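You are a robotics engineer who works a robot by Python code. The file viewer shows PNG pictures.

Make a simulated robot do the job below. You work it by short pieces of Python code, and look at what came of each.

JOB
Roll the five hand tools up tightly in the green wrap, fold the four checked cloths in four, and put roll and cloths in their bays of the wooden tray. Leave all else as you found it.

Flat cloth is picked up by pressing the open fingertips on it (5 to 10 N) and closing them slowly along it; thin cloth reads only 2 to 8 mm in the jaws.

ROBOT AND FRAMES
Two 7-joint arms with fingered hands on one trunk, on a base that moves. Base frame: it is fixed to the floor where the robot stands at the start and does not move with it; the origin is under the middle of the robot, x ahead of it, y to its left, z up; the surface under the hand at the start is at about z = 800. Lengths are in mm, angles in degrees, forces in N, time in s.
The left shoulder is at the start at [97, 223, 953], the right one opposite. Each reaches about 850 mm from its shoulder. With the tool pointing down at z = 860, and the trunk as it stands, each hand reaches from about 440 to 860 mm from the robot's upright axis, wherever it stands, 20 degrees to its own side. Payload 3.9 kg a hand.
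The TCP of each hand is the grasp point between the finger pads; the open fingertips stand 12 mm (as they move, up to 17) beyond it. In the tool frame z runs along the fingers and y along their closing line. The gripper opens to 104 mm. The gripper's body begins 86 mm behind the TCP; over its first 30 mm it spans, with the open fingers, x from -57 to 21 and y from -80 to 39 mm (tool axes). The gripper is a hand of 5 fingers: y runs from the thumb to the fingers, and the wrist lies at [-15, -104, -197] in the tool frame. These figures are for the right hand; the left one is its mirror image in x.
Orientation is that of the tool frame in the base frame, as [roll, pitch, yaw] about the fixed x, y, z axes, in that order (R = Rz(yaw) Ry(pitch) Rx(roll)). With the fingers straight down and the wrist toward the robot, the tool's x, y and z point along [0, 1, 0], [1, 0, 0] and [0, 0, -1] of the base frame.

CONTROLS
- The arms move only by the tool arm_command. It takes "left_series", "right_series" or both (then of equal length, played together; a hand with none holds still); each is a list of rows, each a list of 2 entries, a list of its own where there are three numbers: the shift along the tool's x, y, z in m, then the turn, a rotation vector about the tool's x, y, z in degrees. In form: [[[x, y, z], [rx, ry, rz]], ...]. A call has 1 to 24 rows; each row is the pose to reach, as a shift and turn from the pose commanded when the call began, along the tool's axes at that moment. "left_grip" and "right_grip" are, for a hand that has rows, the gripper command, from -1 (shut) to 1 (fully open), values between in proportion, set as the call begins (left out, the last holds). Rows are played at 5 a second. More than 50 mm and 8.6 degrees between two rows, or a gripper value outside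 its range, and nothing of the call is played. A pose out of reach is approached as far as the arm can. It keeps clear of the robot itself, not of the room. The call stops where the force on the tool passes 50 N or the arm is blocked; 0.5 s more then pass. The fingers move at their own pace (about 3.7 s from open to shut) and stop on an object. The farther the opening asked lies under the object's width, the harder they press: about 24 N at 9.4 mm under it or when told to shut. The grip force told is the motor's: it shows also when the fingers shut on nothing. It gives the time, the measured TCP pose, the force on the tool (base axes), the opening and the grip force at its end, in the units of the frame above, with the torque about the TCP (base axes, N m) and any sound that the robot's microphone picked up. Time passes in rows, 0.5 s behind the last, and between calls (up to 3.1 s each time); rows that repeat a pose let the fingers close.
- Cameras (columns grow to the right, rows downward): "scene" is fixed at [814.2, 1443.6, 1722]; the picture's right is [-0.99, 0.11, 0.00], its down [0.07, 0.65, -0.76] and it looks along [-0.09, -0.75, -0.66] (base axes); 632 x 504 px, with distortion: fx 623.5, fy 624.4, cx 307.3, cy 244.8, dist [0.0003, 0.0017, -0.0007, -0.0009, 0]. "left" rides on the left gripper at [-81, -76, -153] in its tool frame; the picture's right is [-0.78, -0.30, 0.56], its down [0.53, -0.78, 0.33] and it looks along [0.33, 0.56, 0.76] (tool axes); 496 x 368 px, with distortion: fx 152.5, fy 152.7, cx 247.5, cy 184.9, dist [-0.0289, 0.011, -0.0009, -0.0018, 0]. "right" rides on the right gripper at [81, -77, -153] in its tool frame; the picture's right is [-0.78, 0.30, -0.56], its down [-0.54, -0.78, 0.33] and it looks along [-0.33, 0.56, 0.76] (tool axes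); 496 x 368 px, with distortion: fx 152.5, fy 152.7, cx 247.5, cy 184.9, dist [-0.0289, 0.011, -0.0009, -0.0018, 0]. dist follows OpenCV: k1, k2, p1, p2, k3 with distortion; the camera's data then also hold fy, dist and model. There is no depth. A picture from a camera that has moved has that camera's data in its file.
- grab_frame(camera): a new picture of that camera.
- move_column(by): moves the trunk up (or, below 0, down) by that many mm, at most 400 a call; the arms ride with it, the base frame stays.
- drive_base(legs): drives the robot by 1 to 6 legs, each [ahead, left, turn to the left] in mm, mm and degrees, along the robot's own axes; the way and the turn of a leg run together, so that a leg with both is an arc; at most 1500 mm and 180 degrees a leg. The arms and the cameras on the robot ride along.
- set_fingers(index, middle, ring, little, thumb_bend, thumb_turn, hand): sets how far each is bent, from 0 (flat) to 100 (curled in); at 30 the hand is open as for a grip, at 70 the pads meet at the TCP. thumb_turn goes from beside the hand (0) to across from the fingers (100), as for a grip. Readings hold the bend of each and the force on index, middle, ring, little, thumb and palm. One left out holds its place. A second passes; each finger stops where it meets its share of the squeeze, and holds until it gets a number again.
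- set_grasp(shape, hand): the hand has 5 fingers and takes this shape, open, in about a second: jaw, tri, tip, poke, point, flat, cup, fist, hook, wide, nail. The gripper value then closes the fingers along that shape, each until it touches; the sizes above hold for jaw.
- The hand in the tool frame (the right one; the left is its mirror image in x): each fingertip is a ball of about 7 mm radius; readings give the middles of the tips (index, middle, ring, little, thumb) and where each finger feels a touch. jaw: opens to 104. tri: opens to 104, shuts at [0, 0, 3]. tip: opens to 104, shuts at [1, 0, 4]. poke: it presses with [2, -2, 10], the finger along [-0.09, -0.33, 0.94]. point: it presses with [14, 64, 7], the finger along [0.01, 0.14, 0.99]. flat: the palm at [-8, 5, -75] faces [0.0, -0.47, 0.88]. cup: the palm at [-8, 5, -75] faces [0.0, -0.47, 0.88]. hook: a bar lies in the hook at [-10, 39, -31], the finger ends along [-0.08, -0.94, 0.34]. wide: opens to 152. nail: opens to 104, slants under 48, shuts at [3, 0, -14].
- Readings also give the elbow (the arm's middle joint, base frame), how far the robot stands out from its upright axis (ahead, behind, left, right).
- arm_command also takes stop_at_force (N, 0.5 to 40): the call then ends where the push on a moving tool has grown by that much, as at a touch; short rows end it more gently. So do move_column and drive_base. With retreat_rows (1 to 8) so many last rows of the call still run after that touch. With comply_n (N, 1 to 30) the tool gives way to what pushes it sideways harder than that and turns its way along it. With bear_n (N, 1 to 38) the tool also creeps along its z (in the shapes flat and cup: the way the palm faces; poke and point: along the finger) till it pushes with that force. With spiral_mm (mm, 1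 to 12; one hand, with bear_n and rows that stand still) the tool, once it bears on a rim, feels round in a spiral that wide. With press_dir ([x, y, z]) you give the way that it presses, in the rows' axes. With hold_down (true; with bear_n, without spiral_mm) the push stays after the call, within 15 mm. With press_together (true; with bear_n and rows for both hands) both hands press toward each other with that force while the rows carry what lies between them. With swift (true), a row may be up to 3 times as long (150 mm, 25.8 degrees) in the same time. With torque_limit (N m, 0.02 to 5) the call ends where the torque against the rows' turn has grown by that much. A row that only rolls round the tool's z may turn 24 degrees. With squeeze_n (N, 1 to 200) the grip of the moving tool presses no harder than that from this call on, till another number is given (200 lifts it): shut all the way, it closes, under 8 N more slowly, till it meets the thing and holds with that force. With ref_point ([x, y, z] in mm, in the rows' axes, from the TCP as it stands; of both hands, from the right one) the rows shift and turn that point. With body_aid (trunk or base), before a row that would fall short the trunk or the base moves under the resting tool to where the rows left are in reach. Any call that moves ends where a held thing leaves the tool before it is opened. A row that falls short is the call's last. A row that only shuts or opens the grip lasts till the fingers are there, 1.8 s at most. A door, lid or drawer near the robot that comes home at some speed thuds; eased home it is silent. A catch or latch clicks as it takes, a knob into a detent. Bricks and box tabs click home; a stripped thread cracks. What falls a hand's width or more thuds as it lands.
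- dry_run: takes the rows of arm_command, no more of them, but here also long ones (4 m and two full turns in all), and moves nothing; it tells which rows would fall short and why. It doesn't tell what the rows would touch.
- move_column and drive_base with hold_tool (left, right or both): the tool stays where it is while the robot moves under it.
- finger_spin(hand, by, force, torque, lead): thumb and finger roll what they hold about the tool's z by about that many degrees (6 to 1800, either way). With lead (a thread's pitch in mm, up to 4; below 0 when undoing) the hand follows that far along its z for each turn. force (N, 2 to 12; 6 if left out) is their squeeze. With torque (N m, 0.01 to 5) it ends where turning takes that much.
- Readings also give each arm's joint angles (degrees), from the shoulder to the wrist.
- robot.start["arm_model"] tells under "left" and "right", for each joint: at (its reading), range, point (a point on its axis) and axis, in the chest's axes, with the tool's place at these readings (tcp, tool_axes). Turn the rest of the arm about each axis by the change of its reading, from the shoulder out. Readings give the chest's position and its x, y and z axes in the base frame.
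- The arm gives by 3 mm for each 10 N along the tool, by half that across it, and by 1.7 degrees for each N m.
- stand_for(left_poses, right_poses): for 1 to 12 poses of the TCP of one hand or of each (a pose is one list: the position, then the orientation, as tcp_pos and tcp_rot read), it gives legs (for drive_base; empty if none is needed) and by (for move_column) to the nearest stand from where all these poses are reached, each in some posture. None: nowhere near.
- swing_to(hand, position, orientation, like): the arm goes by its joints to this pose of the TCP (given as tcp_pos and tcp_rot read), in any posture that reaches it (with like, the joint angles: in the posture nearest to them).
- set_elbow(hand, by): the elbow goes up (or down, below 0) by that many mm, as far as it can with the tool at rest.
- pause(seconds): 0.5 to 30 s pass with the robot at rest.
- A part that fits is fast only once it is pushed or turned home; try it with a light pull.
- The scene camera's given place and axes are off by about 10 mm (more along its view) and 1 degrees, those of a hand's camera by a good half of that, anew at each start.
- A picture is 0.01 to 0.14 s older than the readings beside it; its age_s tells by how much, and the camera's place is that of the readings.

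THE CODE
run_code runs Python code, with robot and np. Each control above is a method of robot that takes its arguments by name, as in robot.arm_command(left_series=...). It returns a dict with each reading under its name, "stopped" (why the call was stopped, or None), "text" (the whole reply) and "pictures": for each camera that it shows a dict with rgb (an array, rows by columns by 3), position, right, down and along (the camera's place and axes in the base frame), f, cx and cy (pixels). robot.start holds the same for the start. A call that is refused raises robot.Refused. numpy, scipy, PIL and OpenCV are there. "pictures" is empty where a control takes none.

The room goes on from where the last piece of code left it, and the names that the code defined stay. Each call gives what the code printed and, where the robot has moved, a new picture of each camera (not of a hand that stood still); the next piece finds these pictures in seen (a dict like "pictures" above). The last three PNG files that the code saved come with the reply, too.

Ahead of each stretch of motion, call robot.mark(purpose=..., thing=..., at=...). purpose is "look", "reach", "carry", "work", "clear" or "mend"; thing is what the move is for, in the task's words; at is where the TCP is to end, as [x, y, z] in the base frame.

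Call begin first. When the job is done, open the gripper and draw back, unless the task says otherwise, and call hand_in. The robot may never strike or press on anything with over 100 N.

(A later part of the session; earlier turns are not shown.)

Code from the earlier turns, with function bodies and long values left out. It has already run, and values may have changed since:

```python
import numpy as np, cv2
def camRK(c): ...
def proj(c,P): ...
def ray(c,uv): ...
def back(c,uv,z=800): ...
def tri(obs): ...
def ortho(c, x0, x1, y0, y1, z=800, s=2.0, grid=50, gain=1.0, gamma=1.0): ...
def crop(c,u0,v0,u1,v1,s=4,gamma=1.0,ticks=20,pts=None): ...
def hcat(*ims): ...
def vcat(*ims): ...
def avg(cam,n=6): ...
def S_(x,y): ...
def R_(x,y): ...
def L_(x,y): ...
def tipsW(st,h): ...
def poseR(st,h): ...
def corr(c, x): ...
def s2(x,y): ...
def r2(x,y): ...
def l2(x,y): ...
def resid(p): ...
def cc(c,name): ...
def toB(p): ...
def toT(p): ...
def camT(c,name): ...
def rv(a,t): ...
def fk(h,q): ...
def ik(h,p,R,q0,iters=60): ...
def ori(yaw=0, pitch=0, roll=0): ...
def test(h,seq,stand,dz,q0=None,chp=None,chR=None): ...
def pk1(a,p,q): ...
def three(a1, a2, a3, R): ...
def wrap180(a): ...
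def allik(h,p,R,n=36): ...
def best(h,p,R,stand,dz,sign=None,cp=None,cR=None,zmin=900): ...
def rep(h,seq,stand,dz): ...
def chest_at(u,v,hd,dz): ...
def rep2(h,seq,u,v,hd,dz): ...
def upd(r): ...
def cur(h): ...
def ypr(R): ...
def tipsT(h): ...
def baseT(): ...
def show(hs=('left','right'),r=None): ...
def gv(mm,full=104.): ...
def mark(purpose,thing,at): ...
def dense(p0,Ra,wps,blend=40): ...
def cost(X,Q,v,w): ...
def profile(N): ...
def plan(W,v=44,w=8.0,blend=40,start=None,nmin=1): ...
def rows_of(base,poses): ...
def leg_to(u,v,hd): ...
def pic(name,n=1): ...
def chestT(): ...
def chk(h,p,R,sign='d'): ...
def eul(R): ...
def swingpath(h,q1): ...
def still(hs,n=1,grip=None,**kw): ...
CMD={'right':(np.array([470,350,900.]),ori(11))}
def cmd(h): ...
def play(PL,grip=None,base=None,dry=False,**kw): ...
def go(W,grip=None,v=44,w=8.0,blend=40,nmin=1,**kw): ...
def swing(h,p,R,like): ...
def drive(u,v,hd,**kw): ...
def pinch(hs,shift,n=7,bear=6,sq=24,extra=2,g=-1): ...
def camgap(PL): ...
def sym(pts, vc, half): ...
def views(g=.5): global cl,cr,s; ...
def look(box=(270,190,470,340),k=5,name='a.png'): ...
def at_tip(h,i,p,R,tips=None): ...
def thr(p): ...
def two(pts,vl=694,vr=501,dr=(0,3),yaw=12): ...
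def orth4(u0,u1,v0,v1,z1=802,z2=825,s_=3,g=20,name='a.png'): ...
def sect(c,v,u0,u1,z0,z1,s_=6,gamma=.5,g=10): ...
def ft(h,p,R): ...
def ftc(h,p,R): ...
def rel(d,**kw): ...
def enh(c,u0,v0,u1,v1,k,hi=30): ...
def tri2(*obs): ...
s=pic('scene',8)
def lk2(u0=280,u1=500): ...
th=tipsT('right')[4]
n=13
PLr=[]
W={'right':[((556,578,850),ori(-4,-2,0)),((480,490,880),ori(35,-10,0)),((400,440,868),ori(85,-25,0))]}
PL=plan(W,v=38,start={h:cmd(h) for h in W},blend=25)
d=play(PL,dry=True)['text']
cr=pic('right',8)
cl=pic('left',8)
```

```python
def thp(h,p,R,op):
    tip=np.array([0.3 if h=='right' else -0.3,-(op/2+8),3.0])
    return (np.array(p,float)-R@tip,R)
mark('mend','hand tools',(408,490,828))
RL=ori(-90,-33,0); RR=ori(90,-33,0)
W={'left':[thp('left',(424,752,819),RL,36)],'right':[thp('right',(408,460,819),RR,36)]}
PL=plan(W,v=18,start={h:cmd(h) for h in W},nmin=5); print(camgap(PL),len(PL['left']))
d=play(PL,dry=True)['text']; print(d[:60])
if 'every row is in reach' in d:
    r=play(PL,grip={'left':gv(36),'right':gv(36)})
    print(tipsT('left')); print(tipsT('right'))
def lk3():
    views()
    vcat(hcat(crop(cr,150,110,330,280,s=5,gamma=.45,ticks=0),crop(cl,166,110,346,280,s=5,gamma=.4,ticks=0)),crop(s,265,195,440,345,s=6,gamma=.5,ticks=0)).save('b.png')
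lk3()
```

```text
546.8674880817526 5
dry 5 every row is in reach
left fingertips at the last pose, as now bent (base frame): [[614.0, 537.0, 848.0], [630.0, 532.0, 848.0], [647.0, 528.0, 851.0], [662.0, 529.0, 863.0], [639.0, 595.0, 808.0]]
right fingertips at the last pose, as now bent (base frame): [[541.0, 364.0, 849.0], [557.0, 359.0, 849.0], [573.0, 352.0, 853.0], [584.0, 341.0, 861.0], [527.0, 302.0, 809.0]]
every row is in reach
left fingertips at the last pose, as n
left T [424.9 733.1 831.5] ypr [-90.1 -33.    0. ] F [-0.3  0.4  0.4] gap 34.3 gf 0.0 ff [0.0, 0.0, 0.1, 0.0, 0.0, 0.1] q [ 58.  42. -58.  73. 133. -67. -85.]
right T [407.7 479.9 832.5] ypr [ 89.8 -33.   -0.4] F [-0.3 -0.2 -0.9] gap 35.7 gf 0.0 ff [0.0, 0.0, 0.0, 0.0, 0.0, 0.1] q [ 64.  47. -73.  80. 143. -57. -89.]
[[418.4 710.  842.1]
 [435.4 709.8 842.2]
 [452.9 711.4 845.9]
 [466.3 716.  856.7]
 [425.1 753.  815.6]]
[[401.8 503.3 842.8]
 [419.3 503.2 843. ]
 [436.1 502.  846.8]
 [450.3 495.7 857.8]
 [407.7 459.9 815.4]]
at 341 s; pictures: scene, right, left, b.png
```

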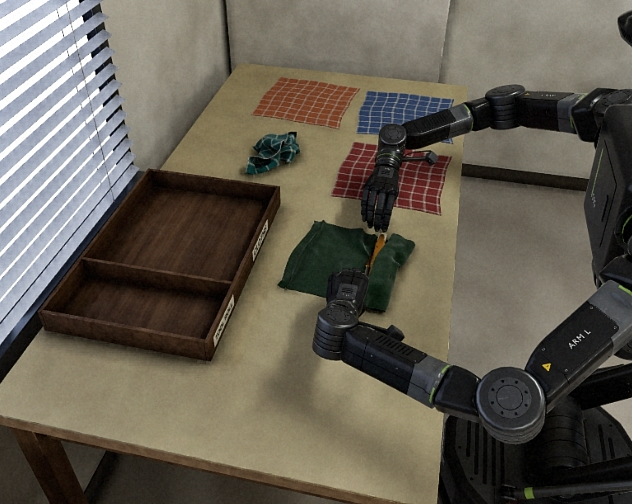

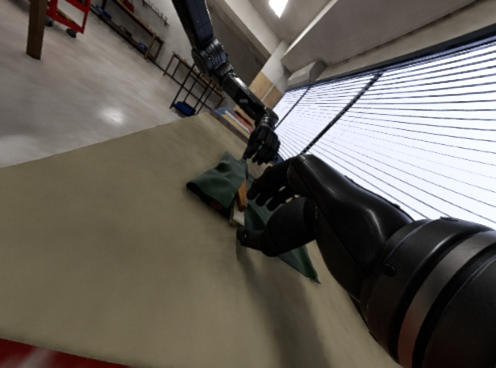

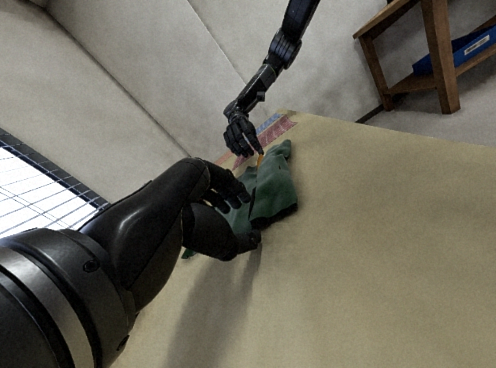

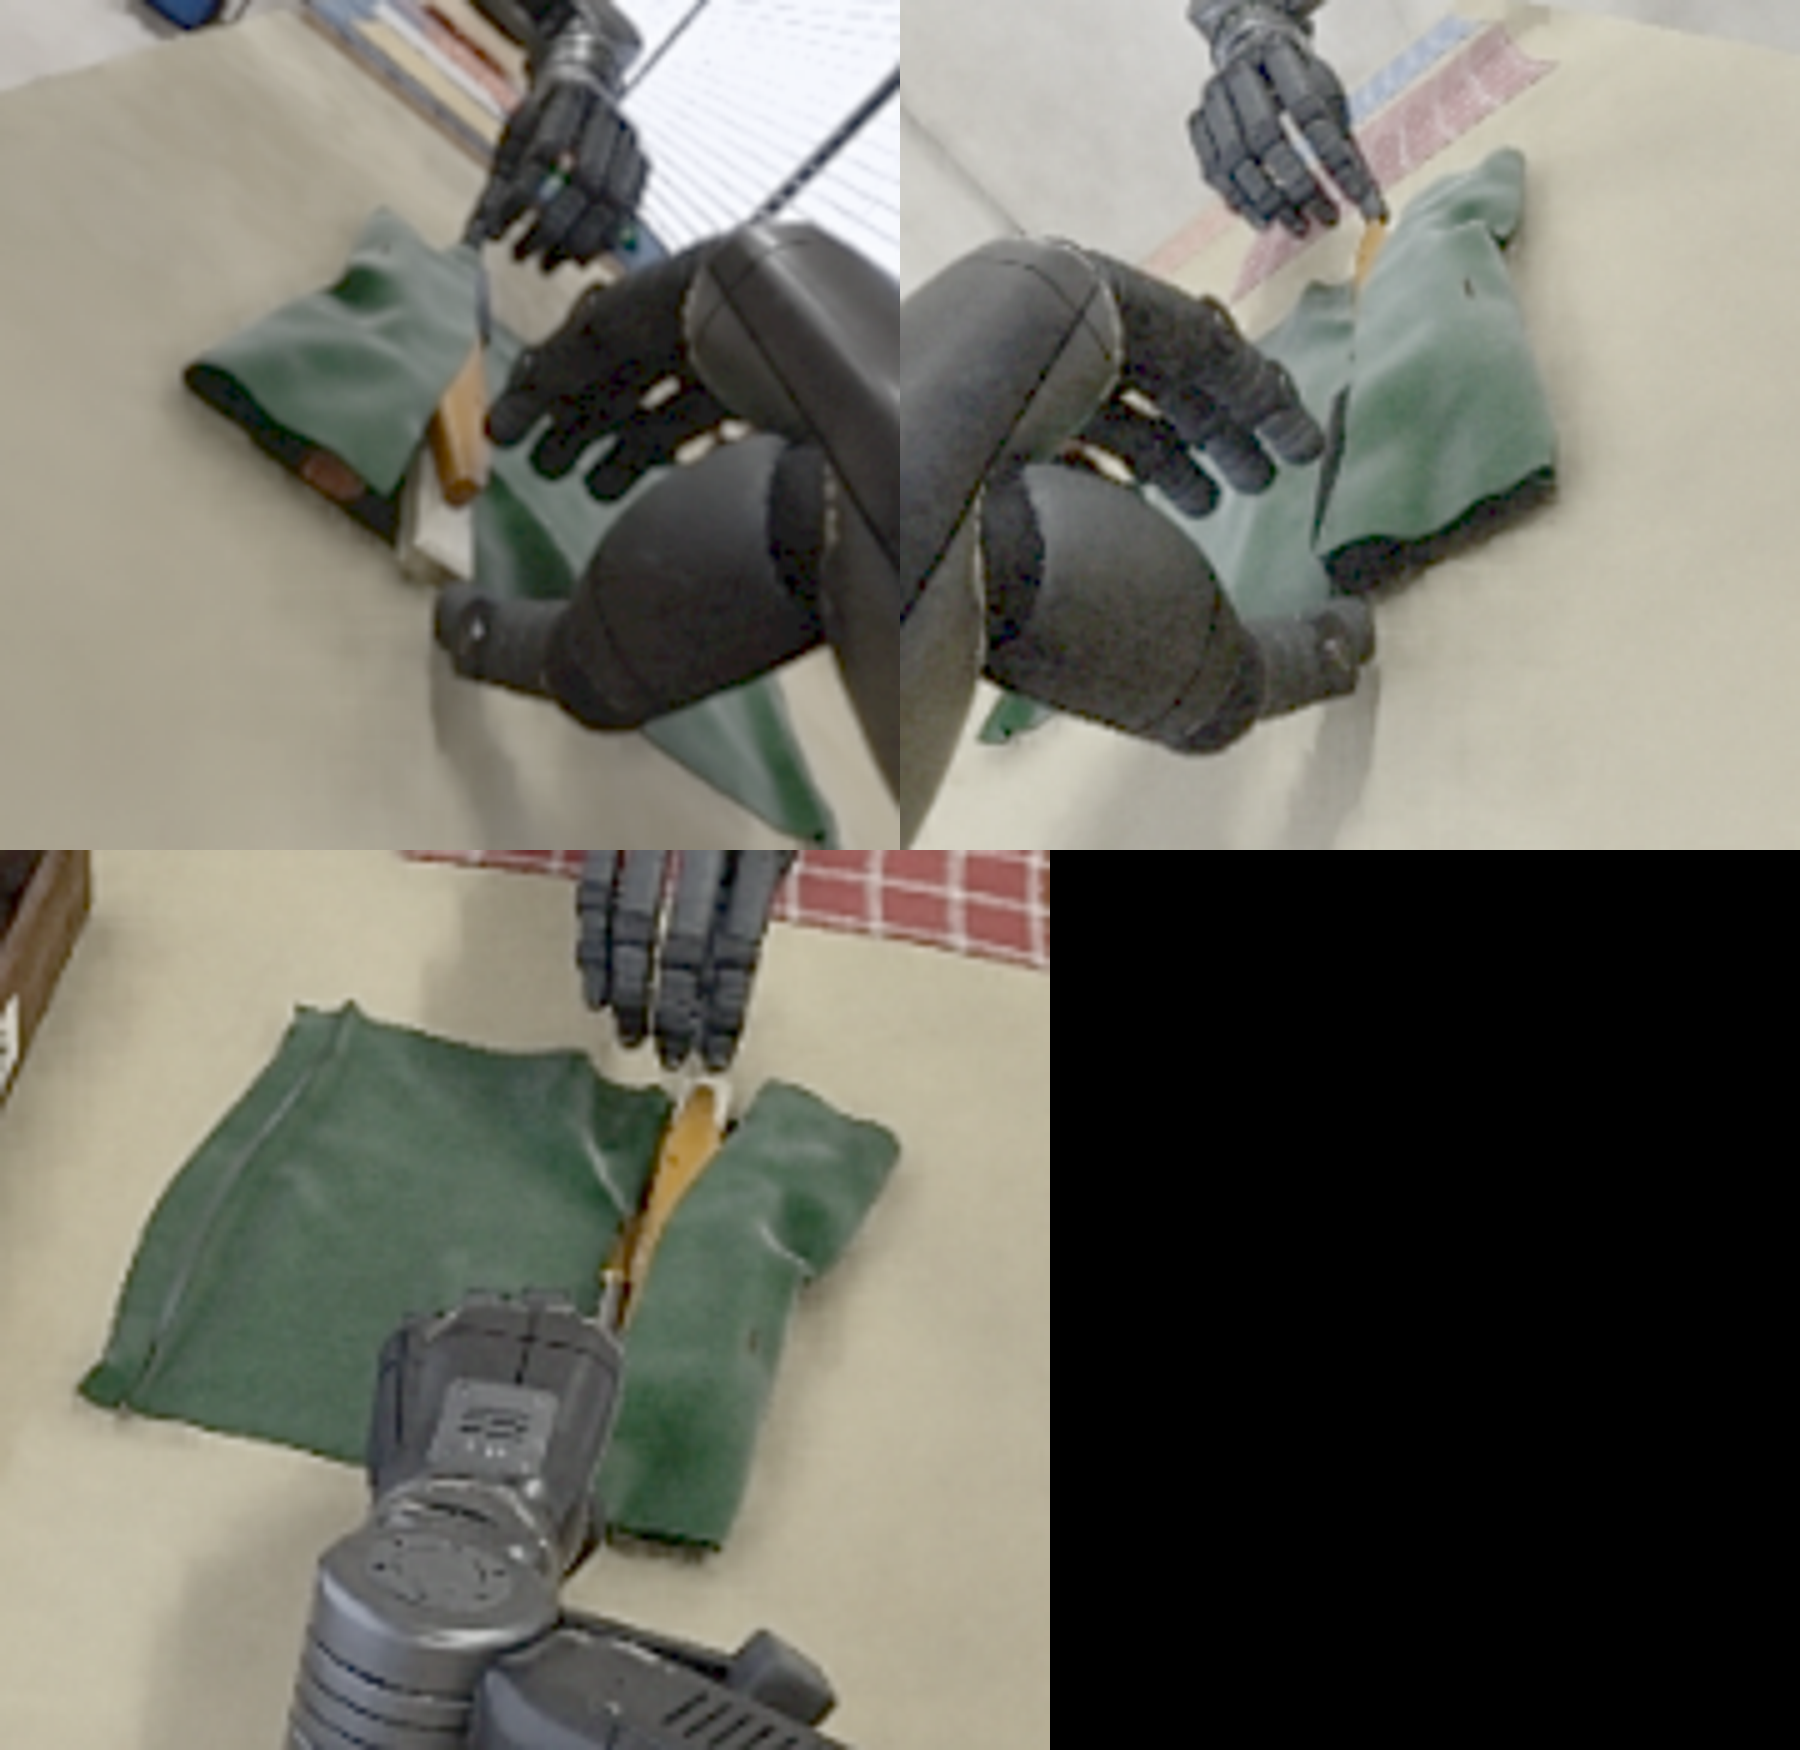

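```python
mark('mend','hand tools',(408,526,828))
W={'left':[thp('left',(421.5,741,815.3),RL,36),thp('left',(421.5,705,815.3),RL,36)],'right':[thp('right',(409,470,815.3),RR,36),thp('right',(409,506,815.3),RR,36)]}
r=go(W,v=7,blend=4,stop_at_force=6)
print(tipsT('left')[4],tipsT('right')[4])
lk3()
```

```text
left T [421.8 686.4 827.7] ypr [-90.  -32.9  -0.1] F [-0.   0.4  0.3] gap 37.1 gf 0.0 ff [0.0, 0.0, 0.0, 0.0, 0.0, 0.0] q [ 58.  39. -60.  76. 131. -61. -82.]
right T [409.  525.8 828.3] ypr [ 89.8 -32.9  -0.5] F [-0.7 -0.1 -1.3] gap 36.8 gf 0.0 ff [0.0, 0.1, 0.0, 0.0, 0.1, 0.0] q [ 64.  43. -74.  81. 140. -52. -86.]
[422.2 707.4 811.3] [409.1 505.8 811.2]
at 344 s; pictures: scene, right, left, b.png
```

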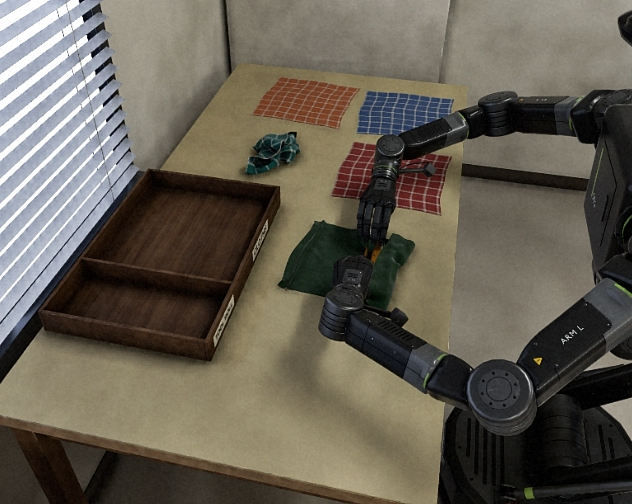

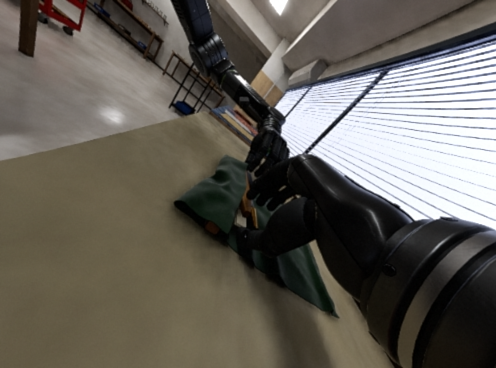

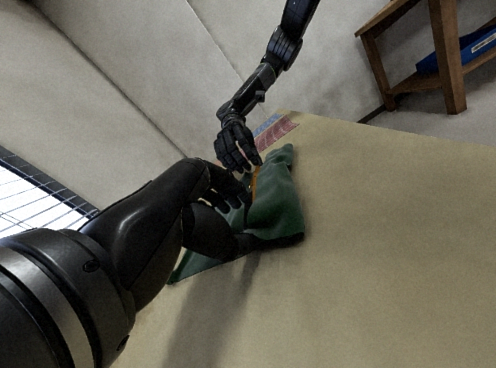

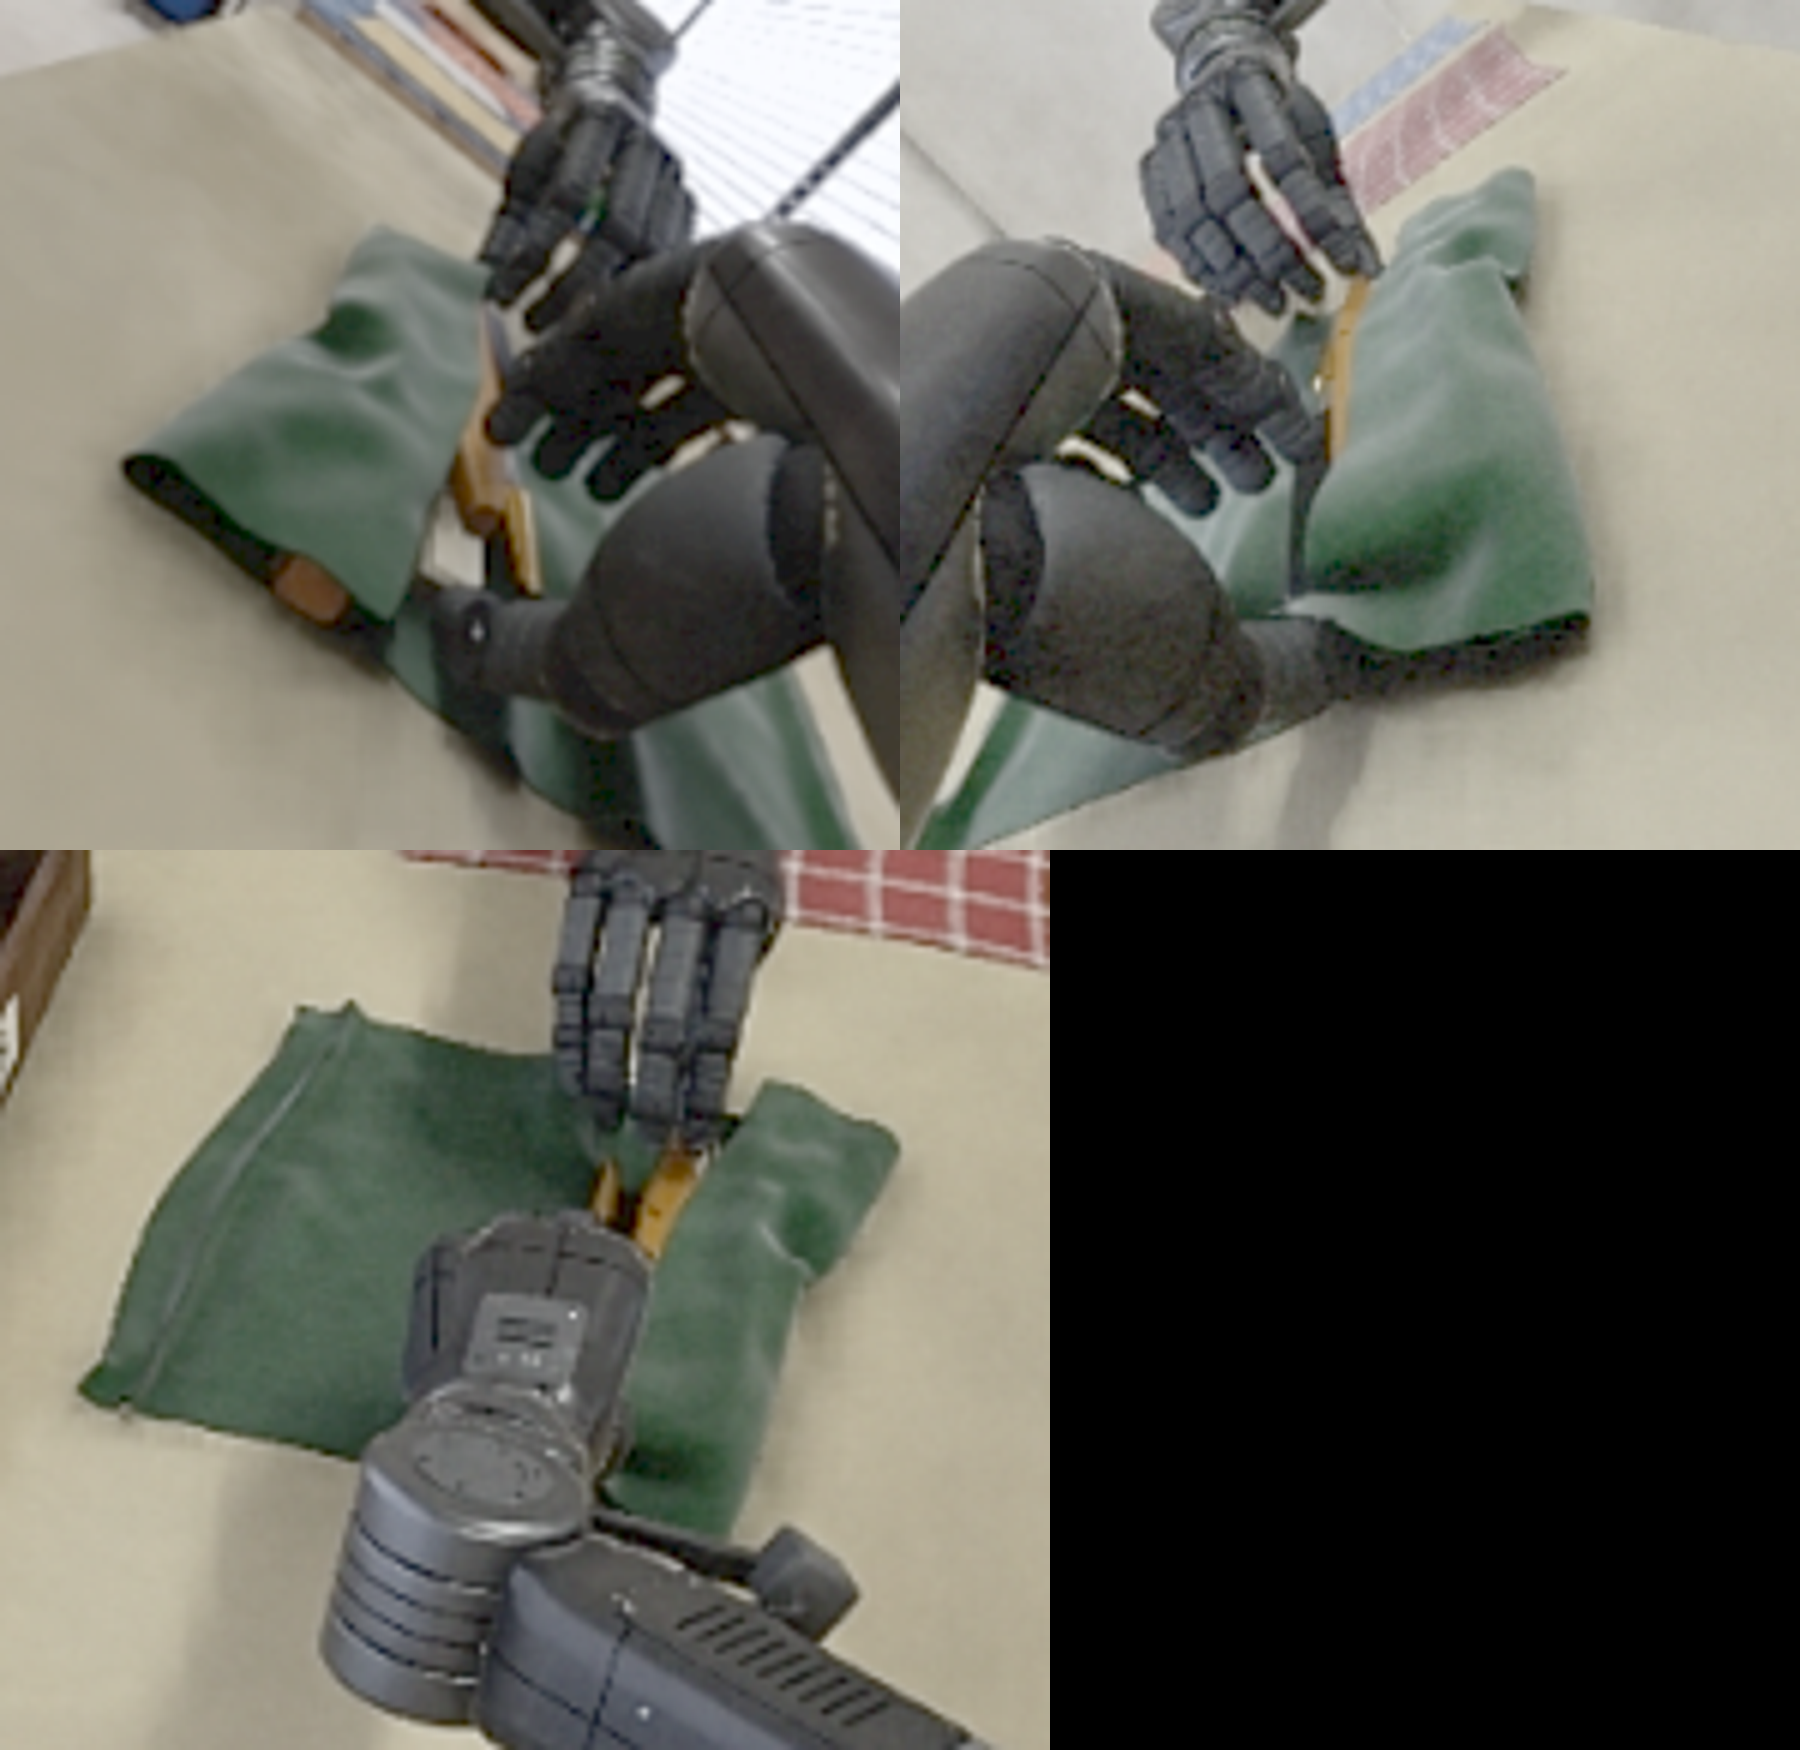

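```python
print(sect)
sect(cr,495,310,450,790,850,s_=6,gamma=.4,g=10).save('a.png')
mark('mend','hand tools',(371,529,828))
W={'left':[thp('left',(419,711,815.3),RL,36),thp('left',(412,711,815.3),RL,36)],'right':[thp('right',(409,474,815.3),RR,36),thp('right',(371,474,815.3),RR,36),thp('right',(371,476,815.3),RR,36)]}
r=go(W,v=16,blend=8)
W={'right':[thp('right',(371,509,815.0),RR,36)]}
r=go(W,v=7,stop_at_force=6)
print(tipsT('left')[4],tipsT('right')[4])
lk3()
```

```text
<function sect at 0x7fbab93c3880>
left T [412.2 692.7 828. ] ypr [-90.  -32.9   0. ] F [-0.1  0.2  0.5] gap 37.4 gf 0.0 ff [0.0, 0.0, 0.0, 0.0, 0.0, 0.0] q [ 57.  41. -60.  79. 131. -60. -82.]
right T [371.2 495.9 828. ] ypr [ 89.8 -32.9  -0.5] F [-0.4 -0.1 -1. ] gap 36.8 gf 0.0 ff [0.0, 0.0, 0.0, 0.1, 0.0, 0.0] q [ 62.  51. -73.  90. 141. -51. -87.]
right T [371.3 529.  828. ] ypr [ 89.8 -32.9  -0.5] F [-0.4 -0.6 -0.8] gap 36.8 gf 0.0 ff [0.0, 0.0, 0.0, 0.1, 0.8, 0.0] q [ 63.  48. -75.  91. 140. -47. -84.]
[412.6 713.5 811.5] [371.3 509.  810.9]
at 347 s; pictures: scene, right, left, a.png, b.png
```

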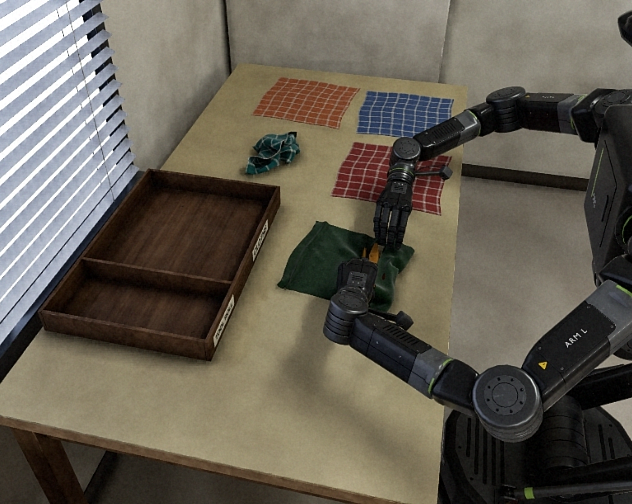

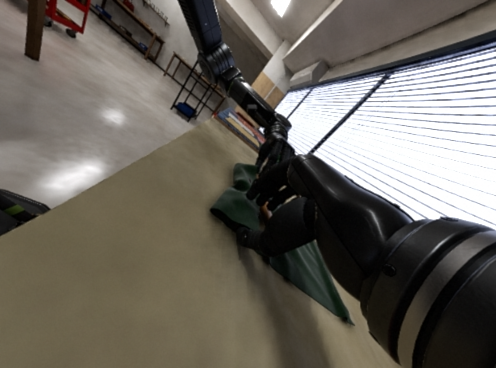

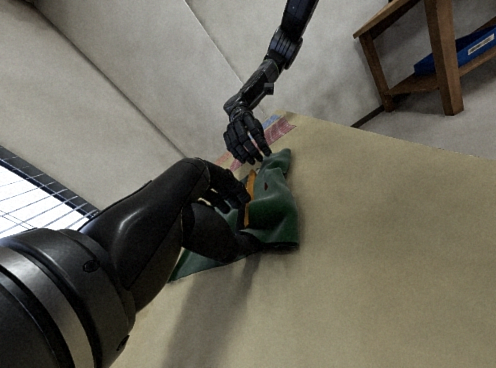

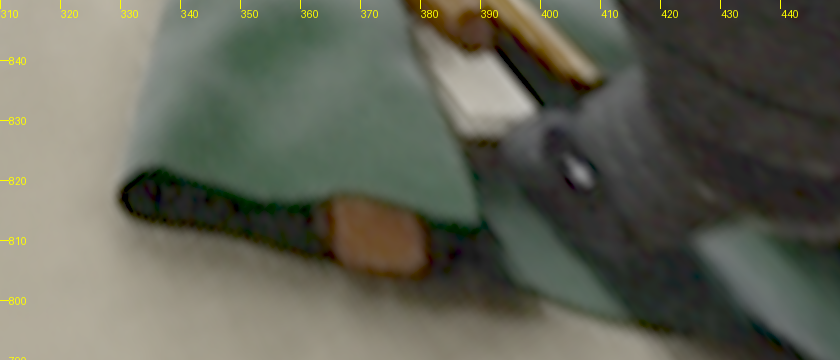

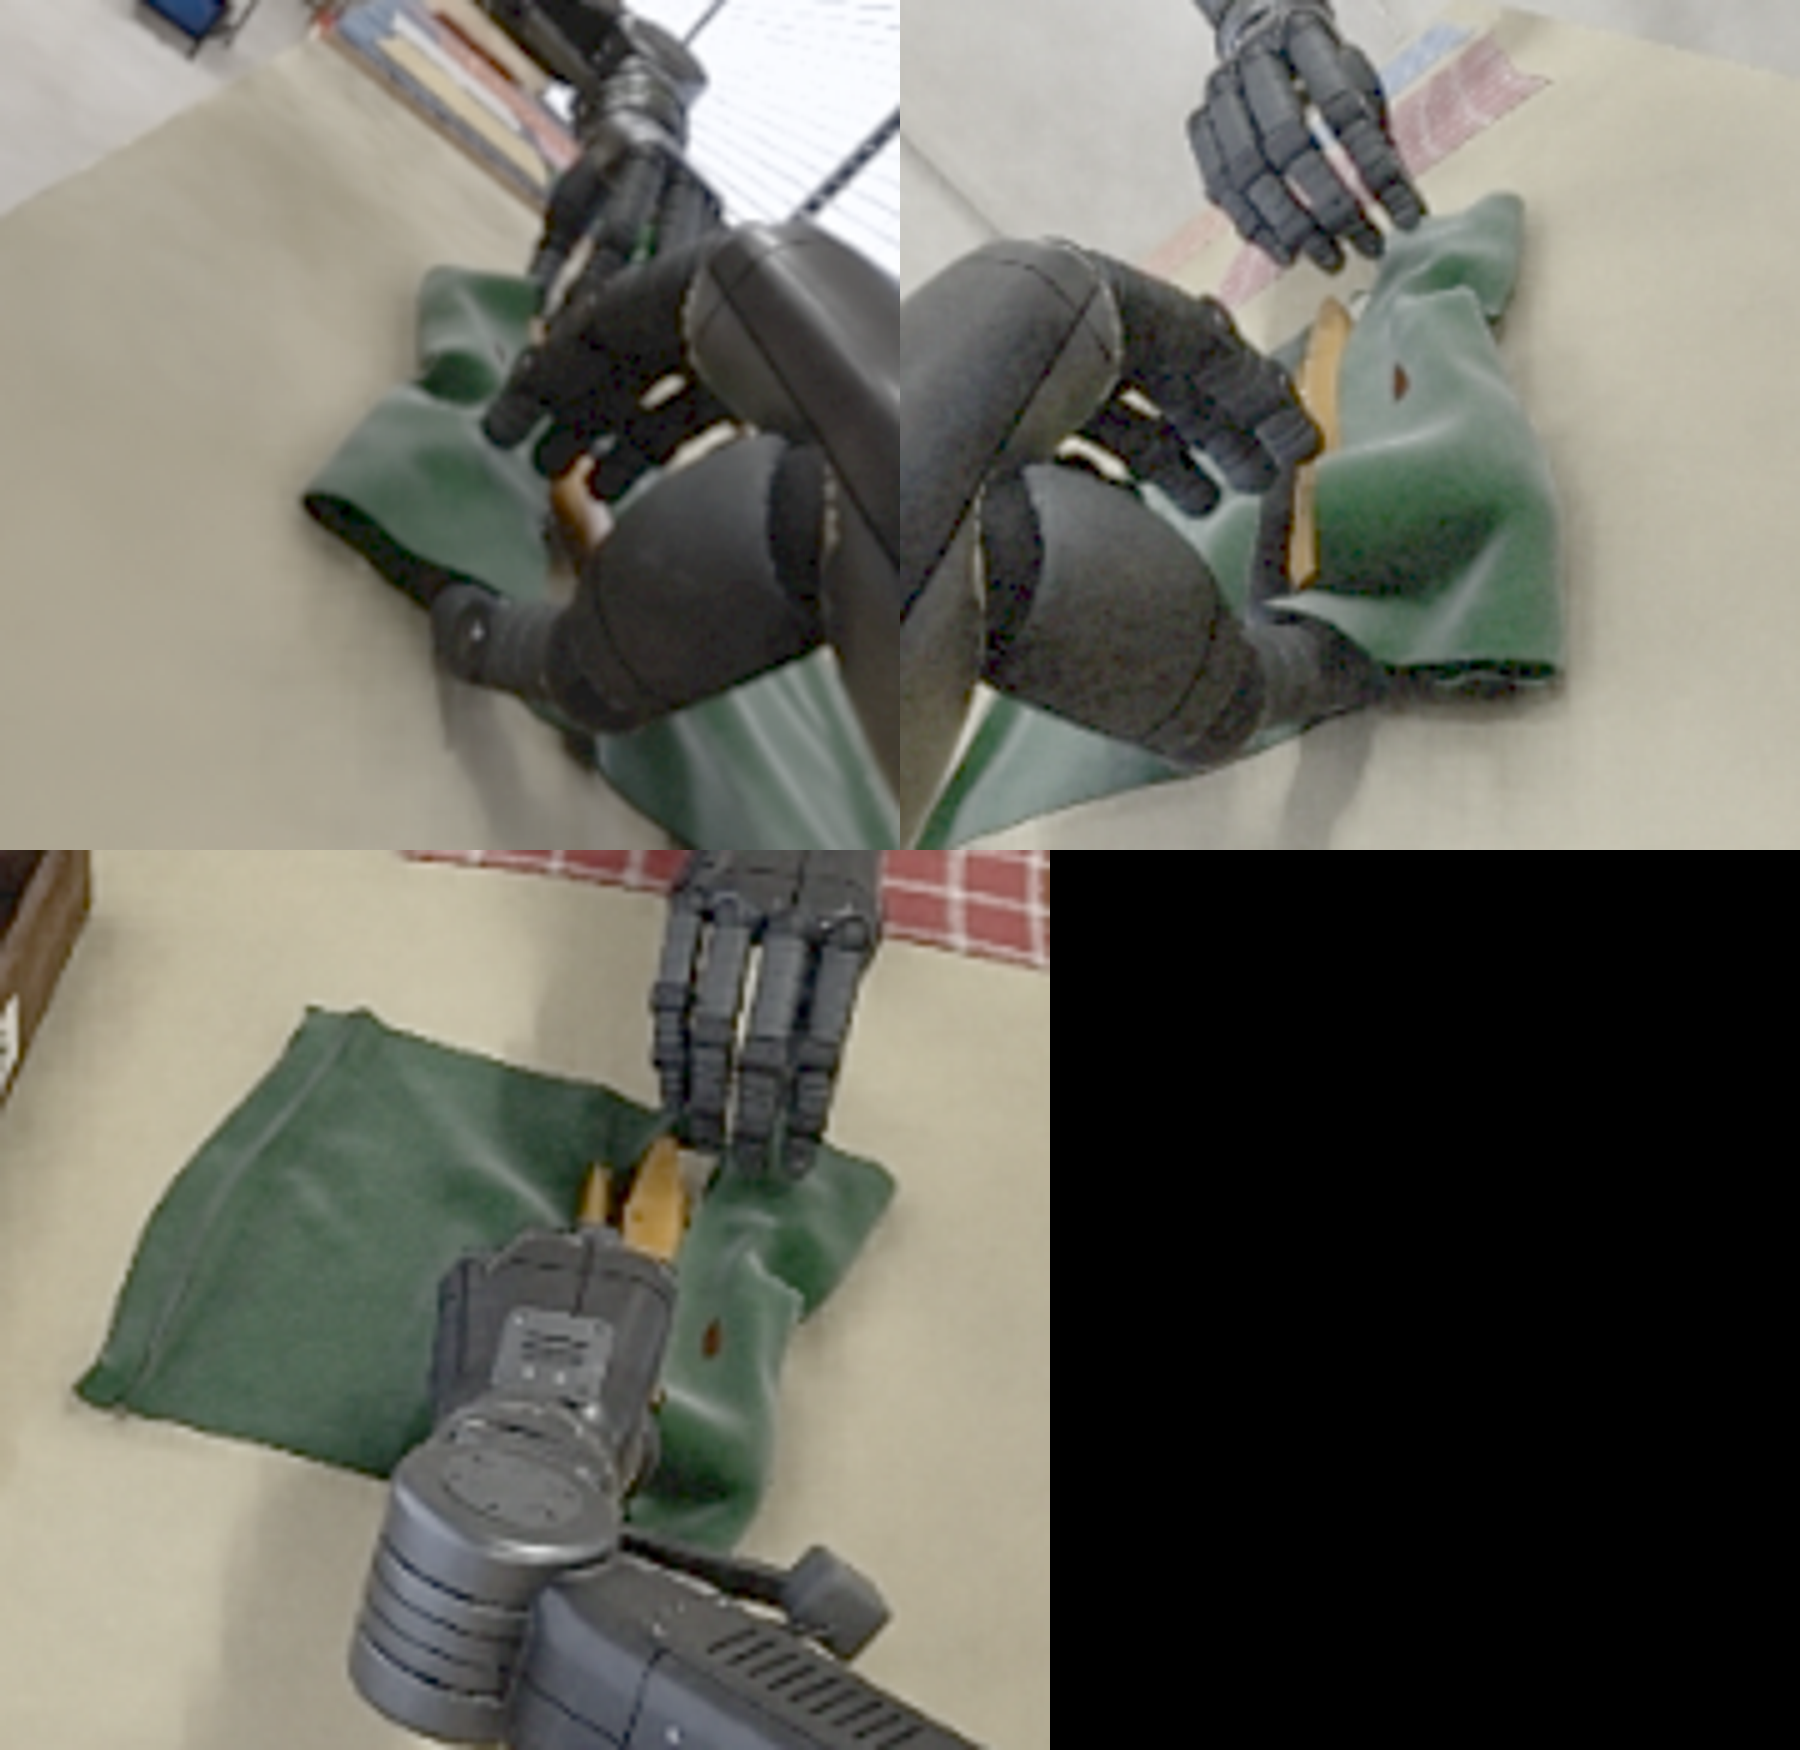

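```python
cr=pic('right',8); cl=pic('left',8); s=pic('scene',8)
vcat(hcat(crop(cr,195,150,290,270,s=8,gamma=.35,ticks=10),crop(cl,215,135,315,265,s=7.4,gamma=.35,ticks=10)),
 hcat(crop(s,345,225,430,325,s=9,gamma=.45,ticks=10),ortho(s,300,480,460,780,z=812,s=2.6,grid=20,gamma=.5))).save('a.png')
```

```text
at 347 s; pictures: a.png
```

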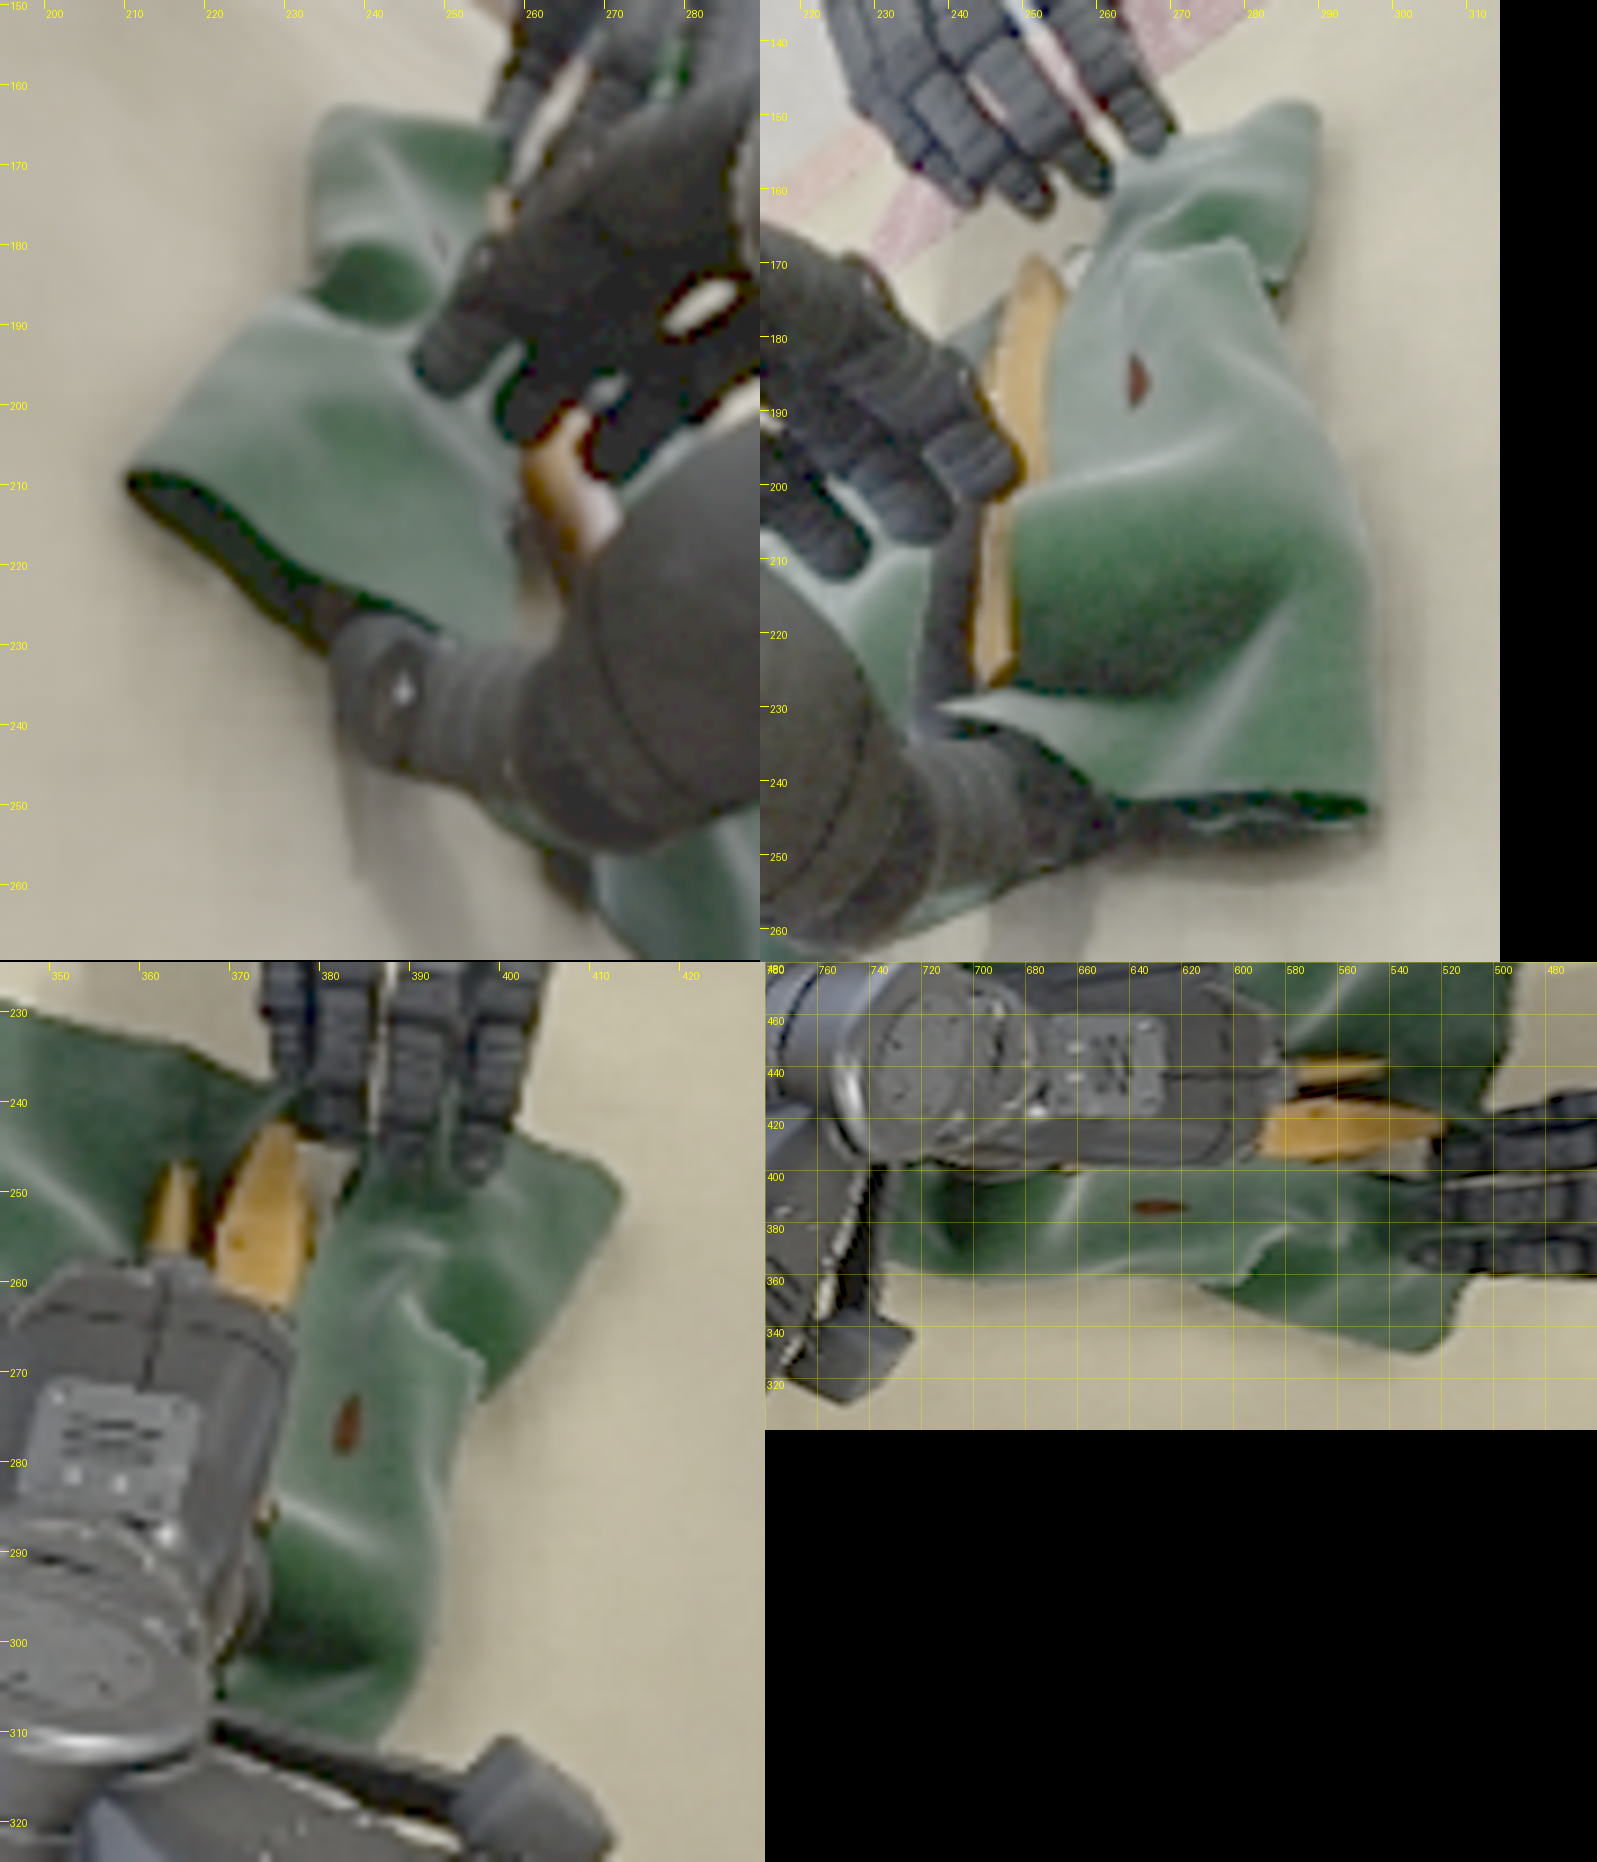

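```python
print('wood left end',back(cl,(246,226),820), 'right end',back(cl,(251,170),822), back(s,(376,242.5),822))
print('flap corner L',back(cl,(237,230),826), back(cl,(260,242),808), back(cl,(296,243),806))
print('flap right edge',back(cr,(211,209),808),back(cr,(222,212),815),back(cr,(236,223),818),back(cr,(250,228),820))
for h,c in (('left',cl),('right',cr)):
    print(h,[np.round(proj(c,p),1) for p in tipsT(h)])
```

```text
wood left end [[418.3 697.4 820. ]] right end [[415.9 529.4 822. ]] [[415.9 531.4 822. ]]
flap corner L [[426.4 704.2 826. ]] [[406.9 718.8 808. ]] [[369.  738.2 806. ]]
flap right edge [[330.2 526.9 808. ]] [[341.1 522.7 815. ]] [[358.9 513.6 818. ]] [[377.8 515.7 820. ]]
left [array([[245.9, 197.7]]), array([[235.9, 204. ]]), array([[224.2, 209.3]]), array([[210.7, 210.9]]), array([[253.9, 238.5]])]
right [array([[249.8, 195.2]]), array([[259.9, 201.7]]), array([[271.1, 206.6]]), array([[285.1, 209.2]]), array([[240.9, 234.6]])]
at 347 s; pictures: none, as the robot has not moved
```

```python
mark('mend','green wrap',(371,533,821))
off=np.array([0,0,3.8])
W={'left':[thp('left',np.array((411,713,823))+off,ori(-90,-40,0),36)],'right':[thp('right',np.array((371,509,811.3))+off,ori(90,-17,-5),36)]}
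r=go(W,v=8,w=4,stop_at_force=2.5)
print(tipsT('left'),tipsT('right'))
lk3()
```

```text
STOPPED: stopped in row 6 (right hand): the force on the tool changed by as much as was asked; the commanded pose now lies on the row's line, as far along as the tool got
left T [410.9 696.2 840.2] ypr [-89.9 -39.7  -0.3] F [-0.2  0.   0.4] gap 37.4 gf 0.1 ff [0.1, 0.0, 0.0, 0.1, 0.1, 0.1] q [ 54.  41. -55.  77. 136. -63. -86.]
right T [371.1 531.9 823.4] ypr [ 89.8 -18.3  -5.1] F [-0.2 -0.1  0. ] gap 35.7 gf 0.1 ff [0.2, 0.0, 0.0, 0.1, 0.0, 0.0] q [ 76.  48. -88.  99. 121. -38. -64.]
[[404.5 674.6 853.4]
 [421.5 674.4 853.5]
 [439.  676.4 856.9]
 [452.4 682.2 867.1]
 [411.2 715.1 821.4]] [[365.6 557.3 826.9]
 [383.  556.8 828.5]
 [399.3 555.5 833.7]
 [412.6 552.6 847.1]
 [371.4 508.2 811.9]]
at 349 s; pictures: scene, right, left, b.png
```

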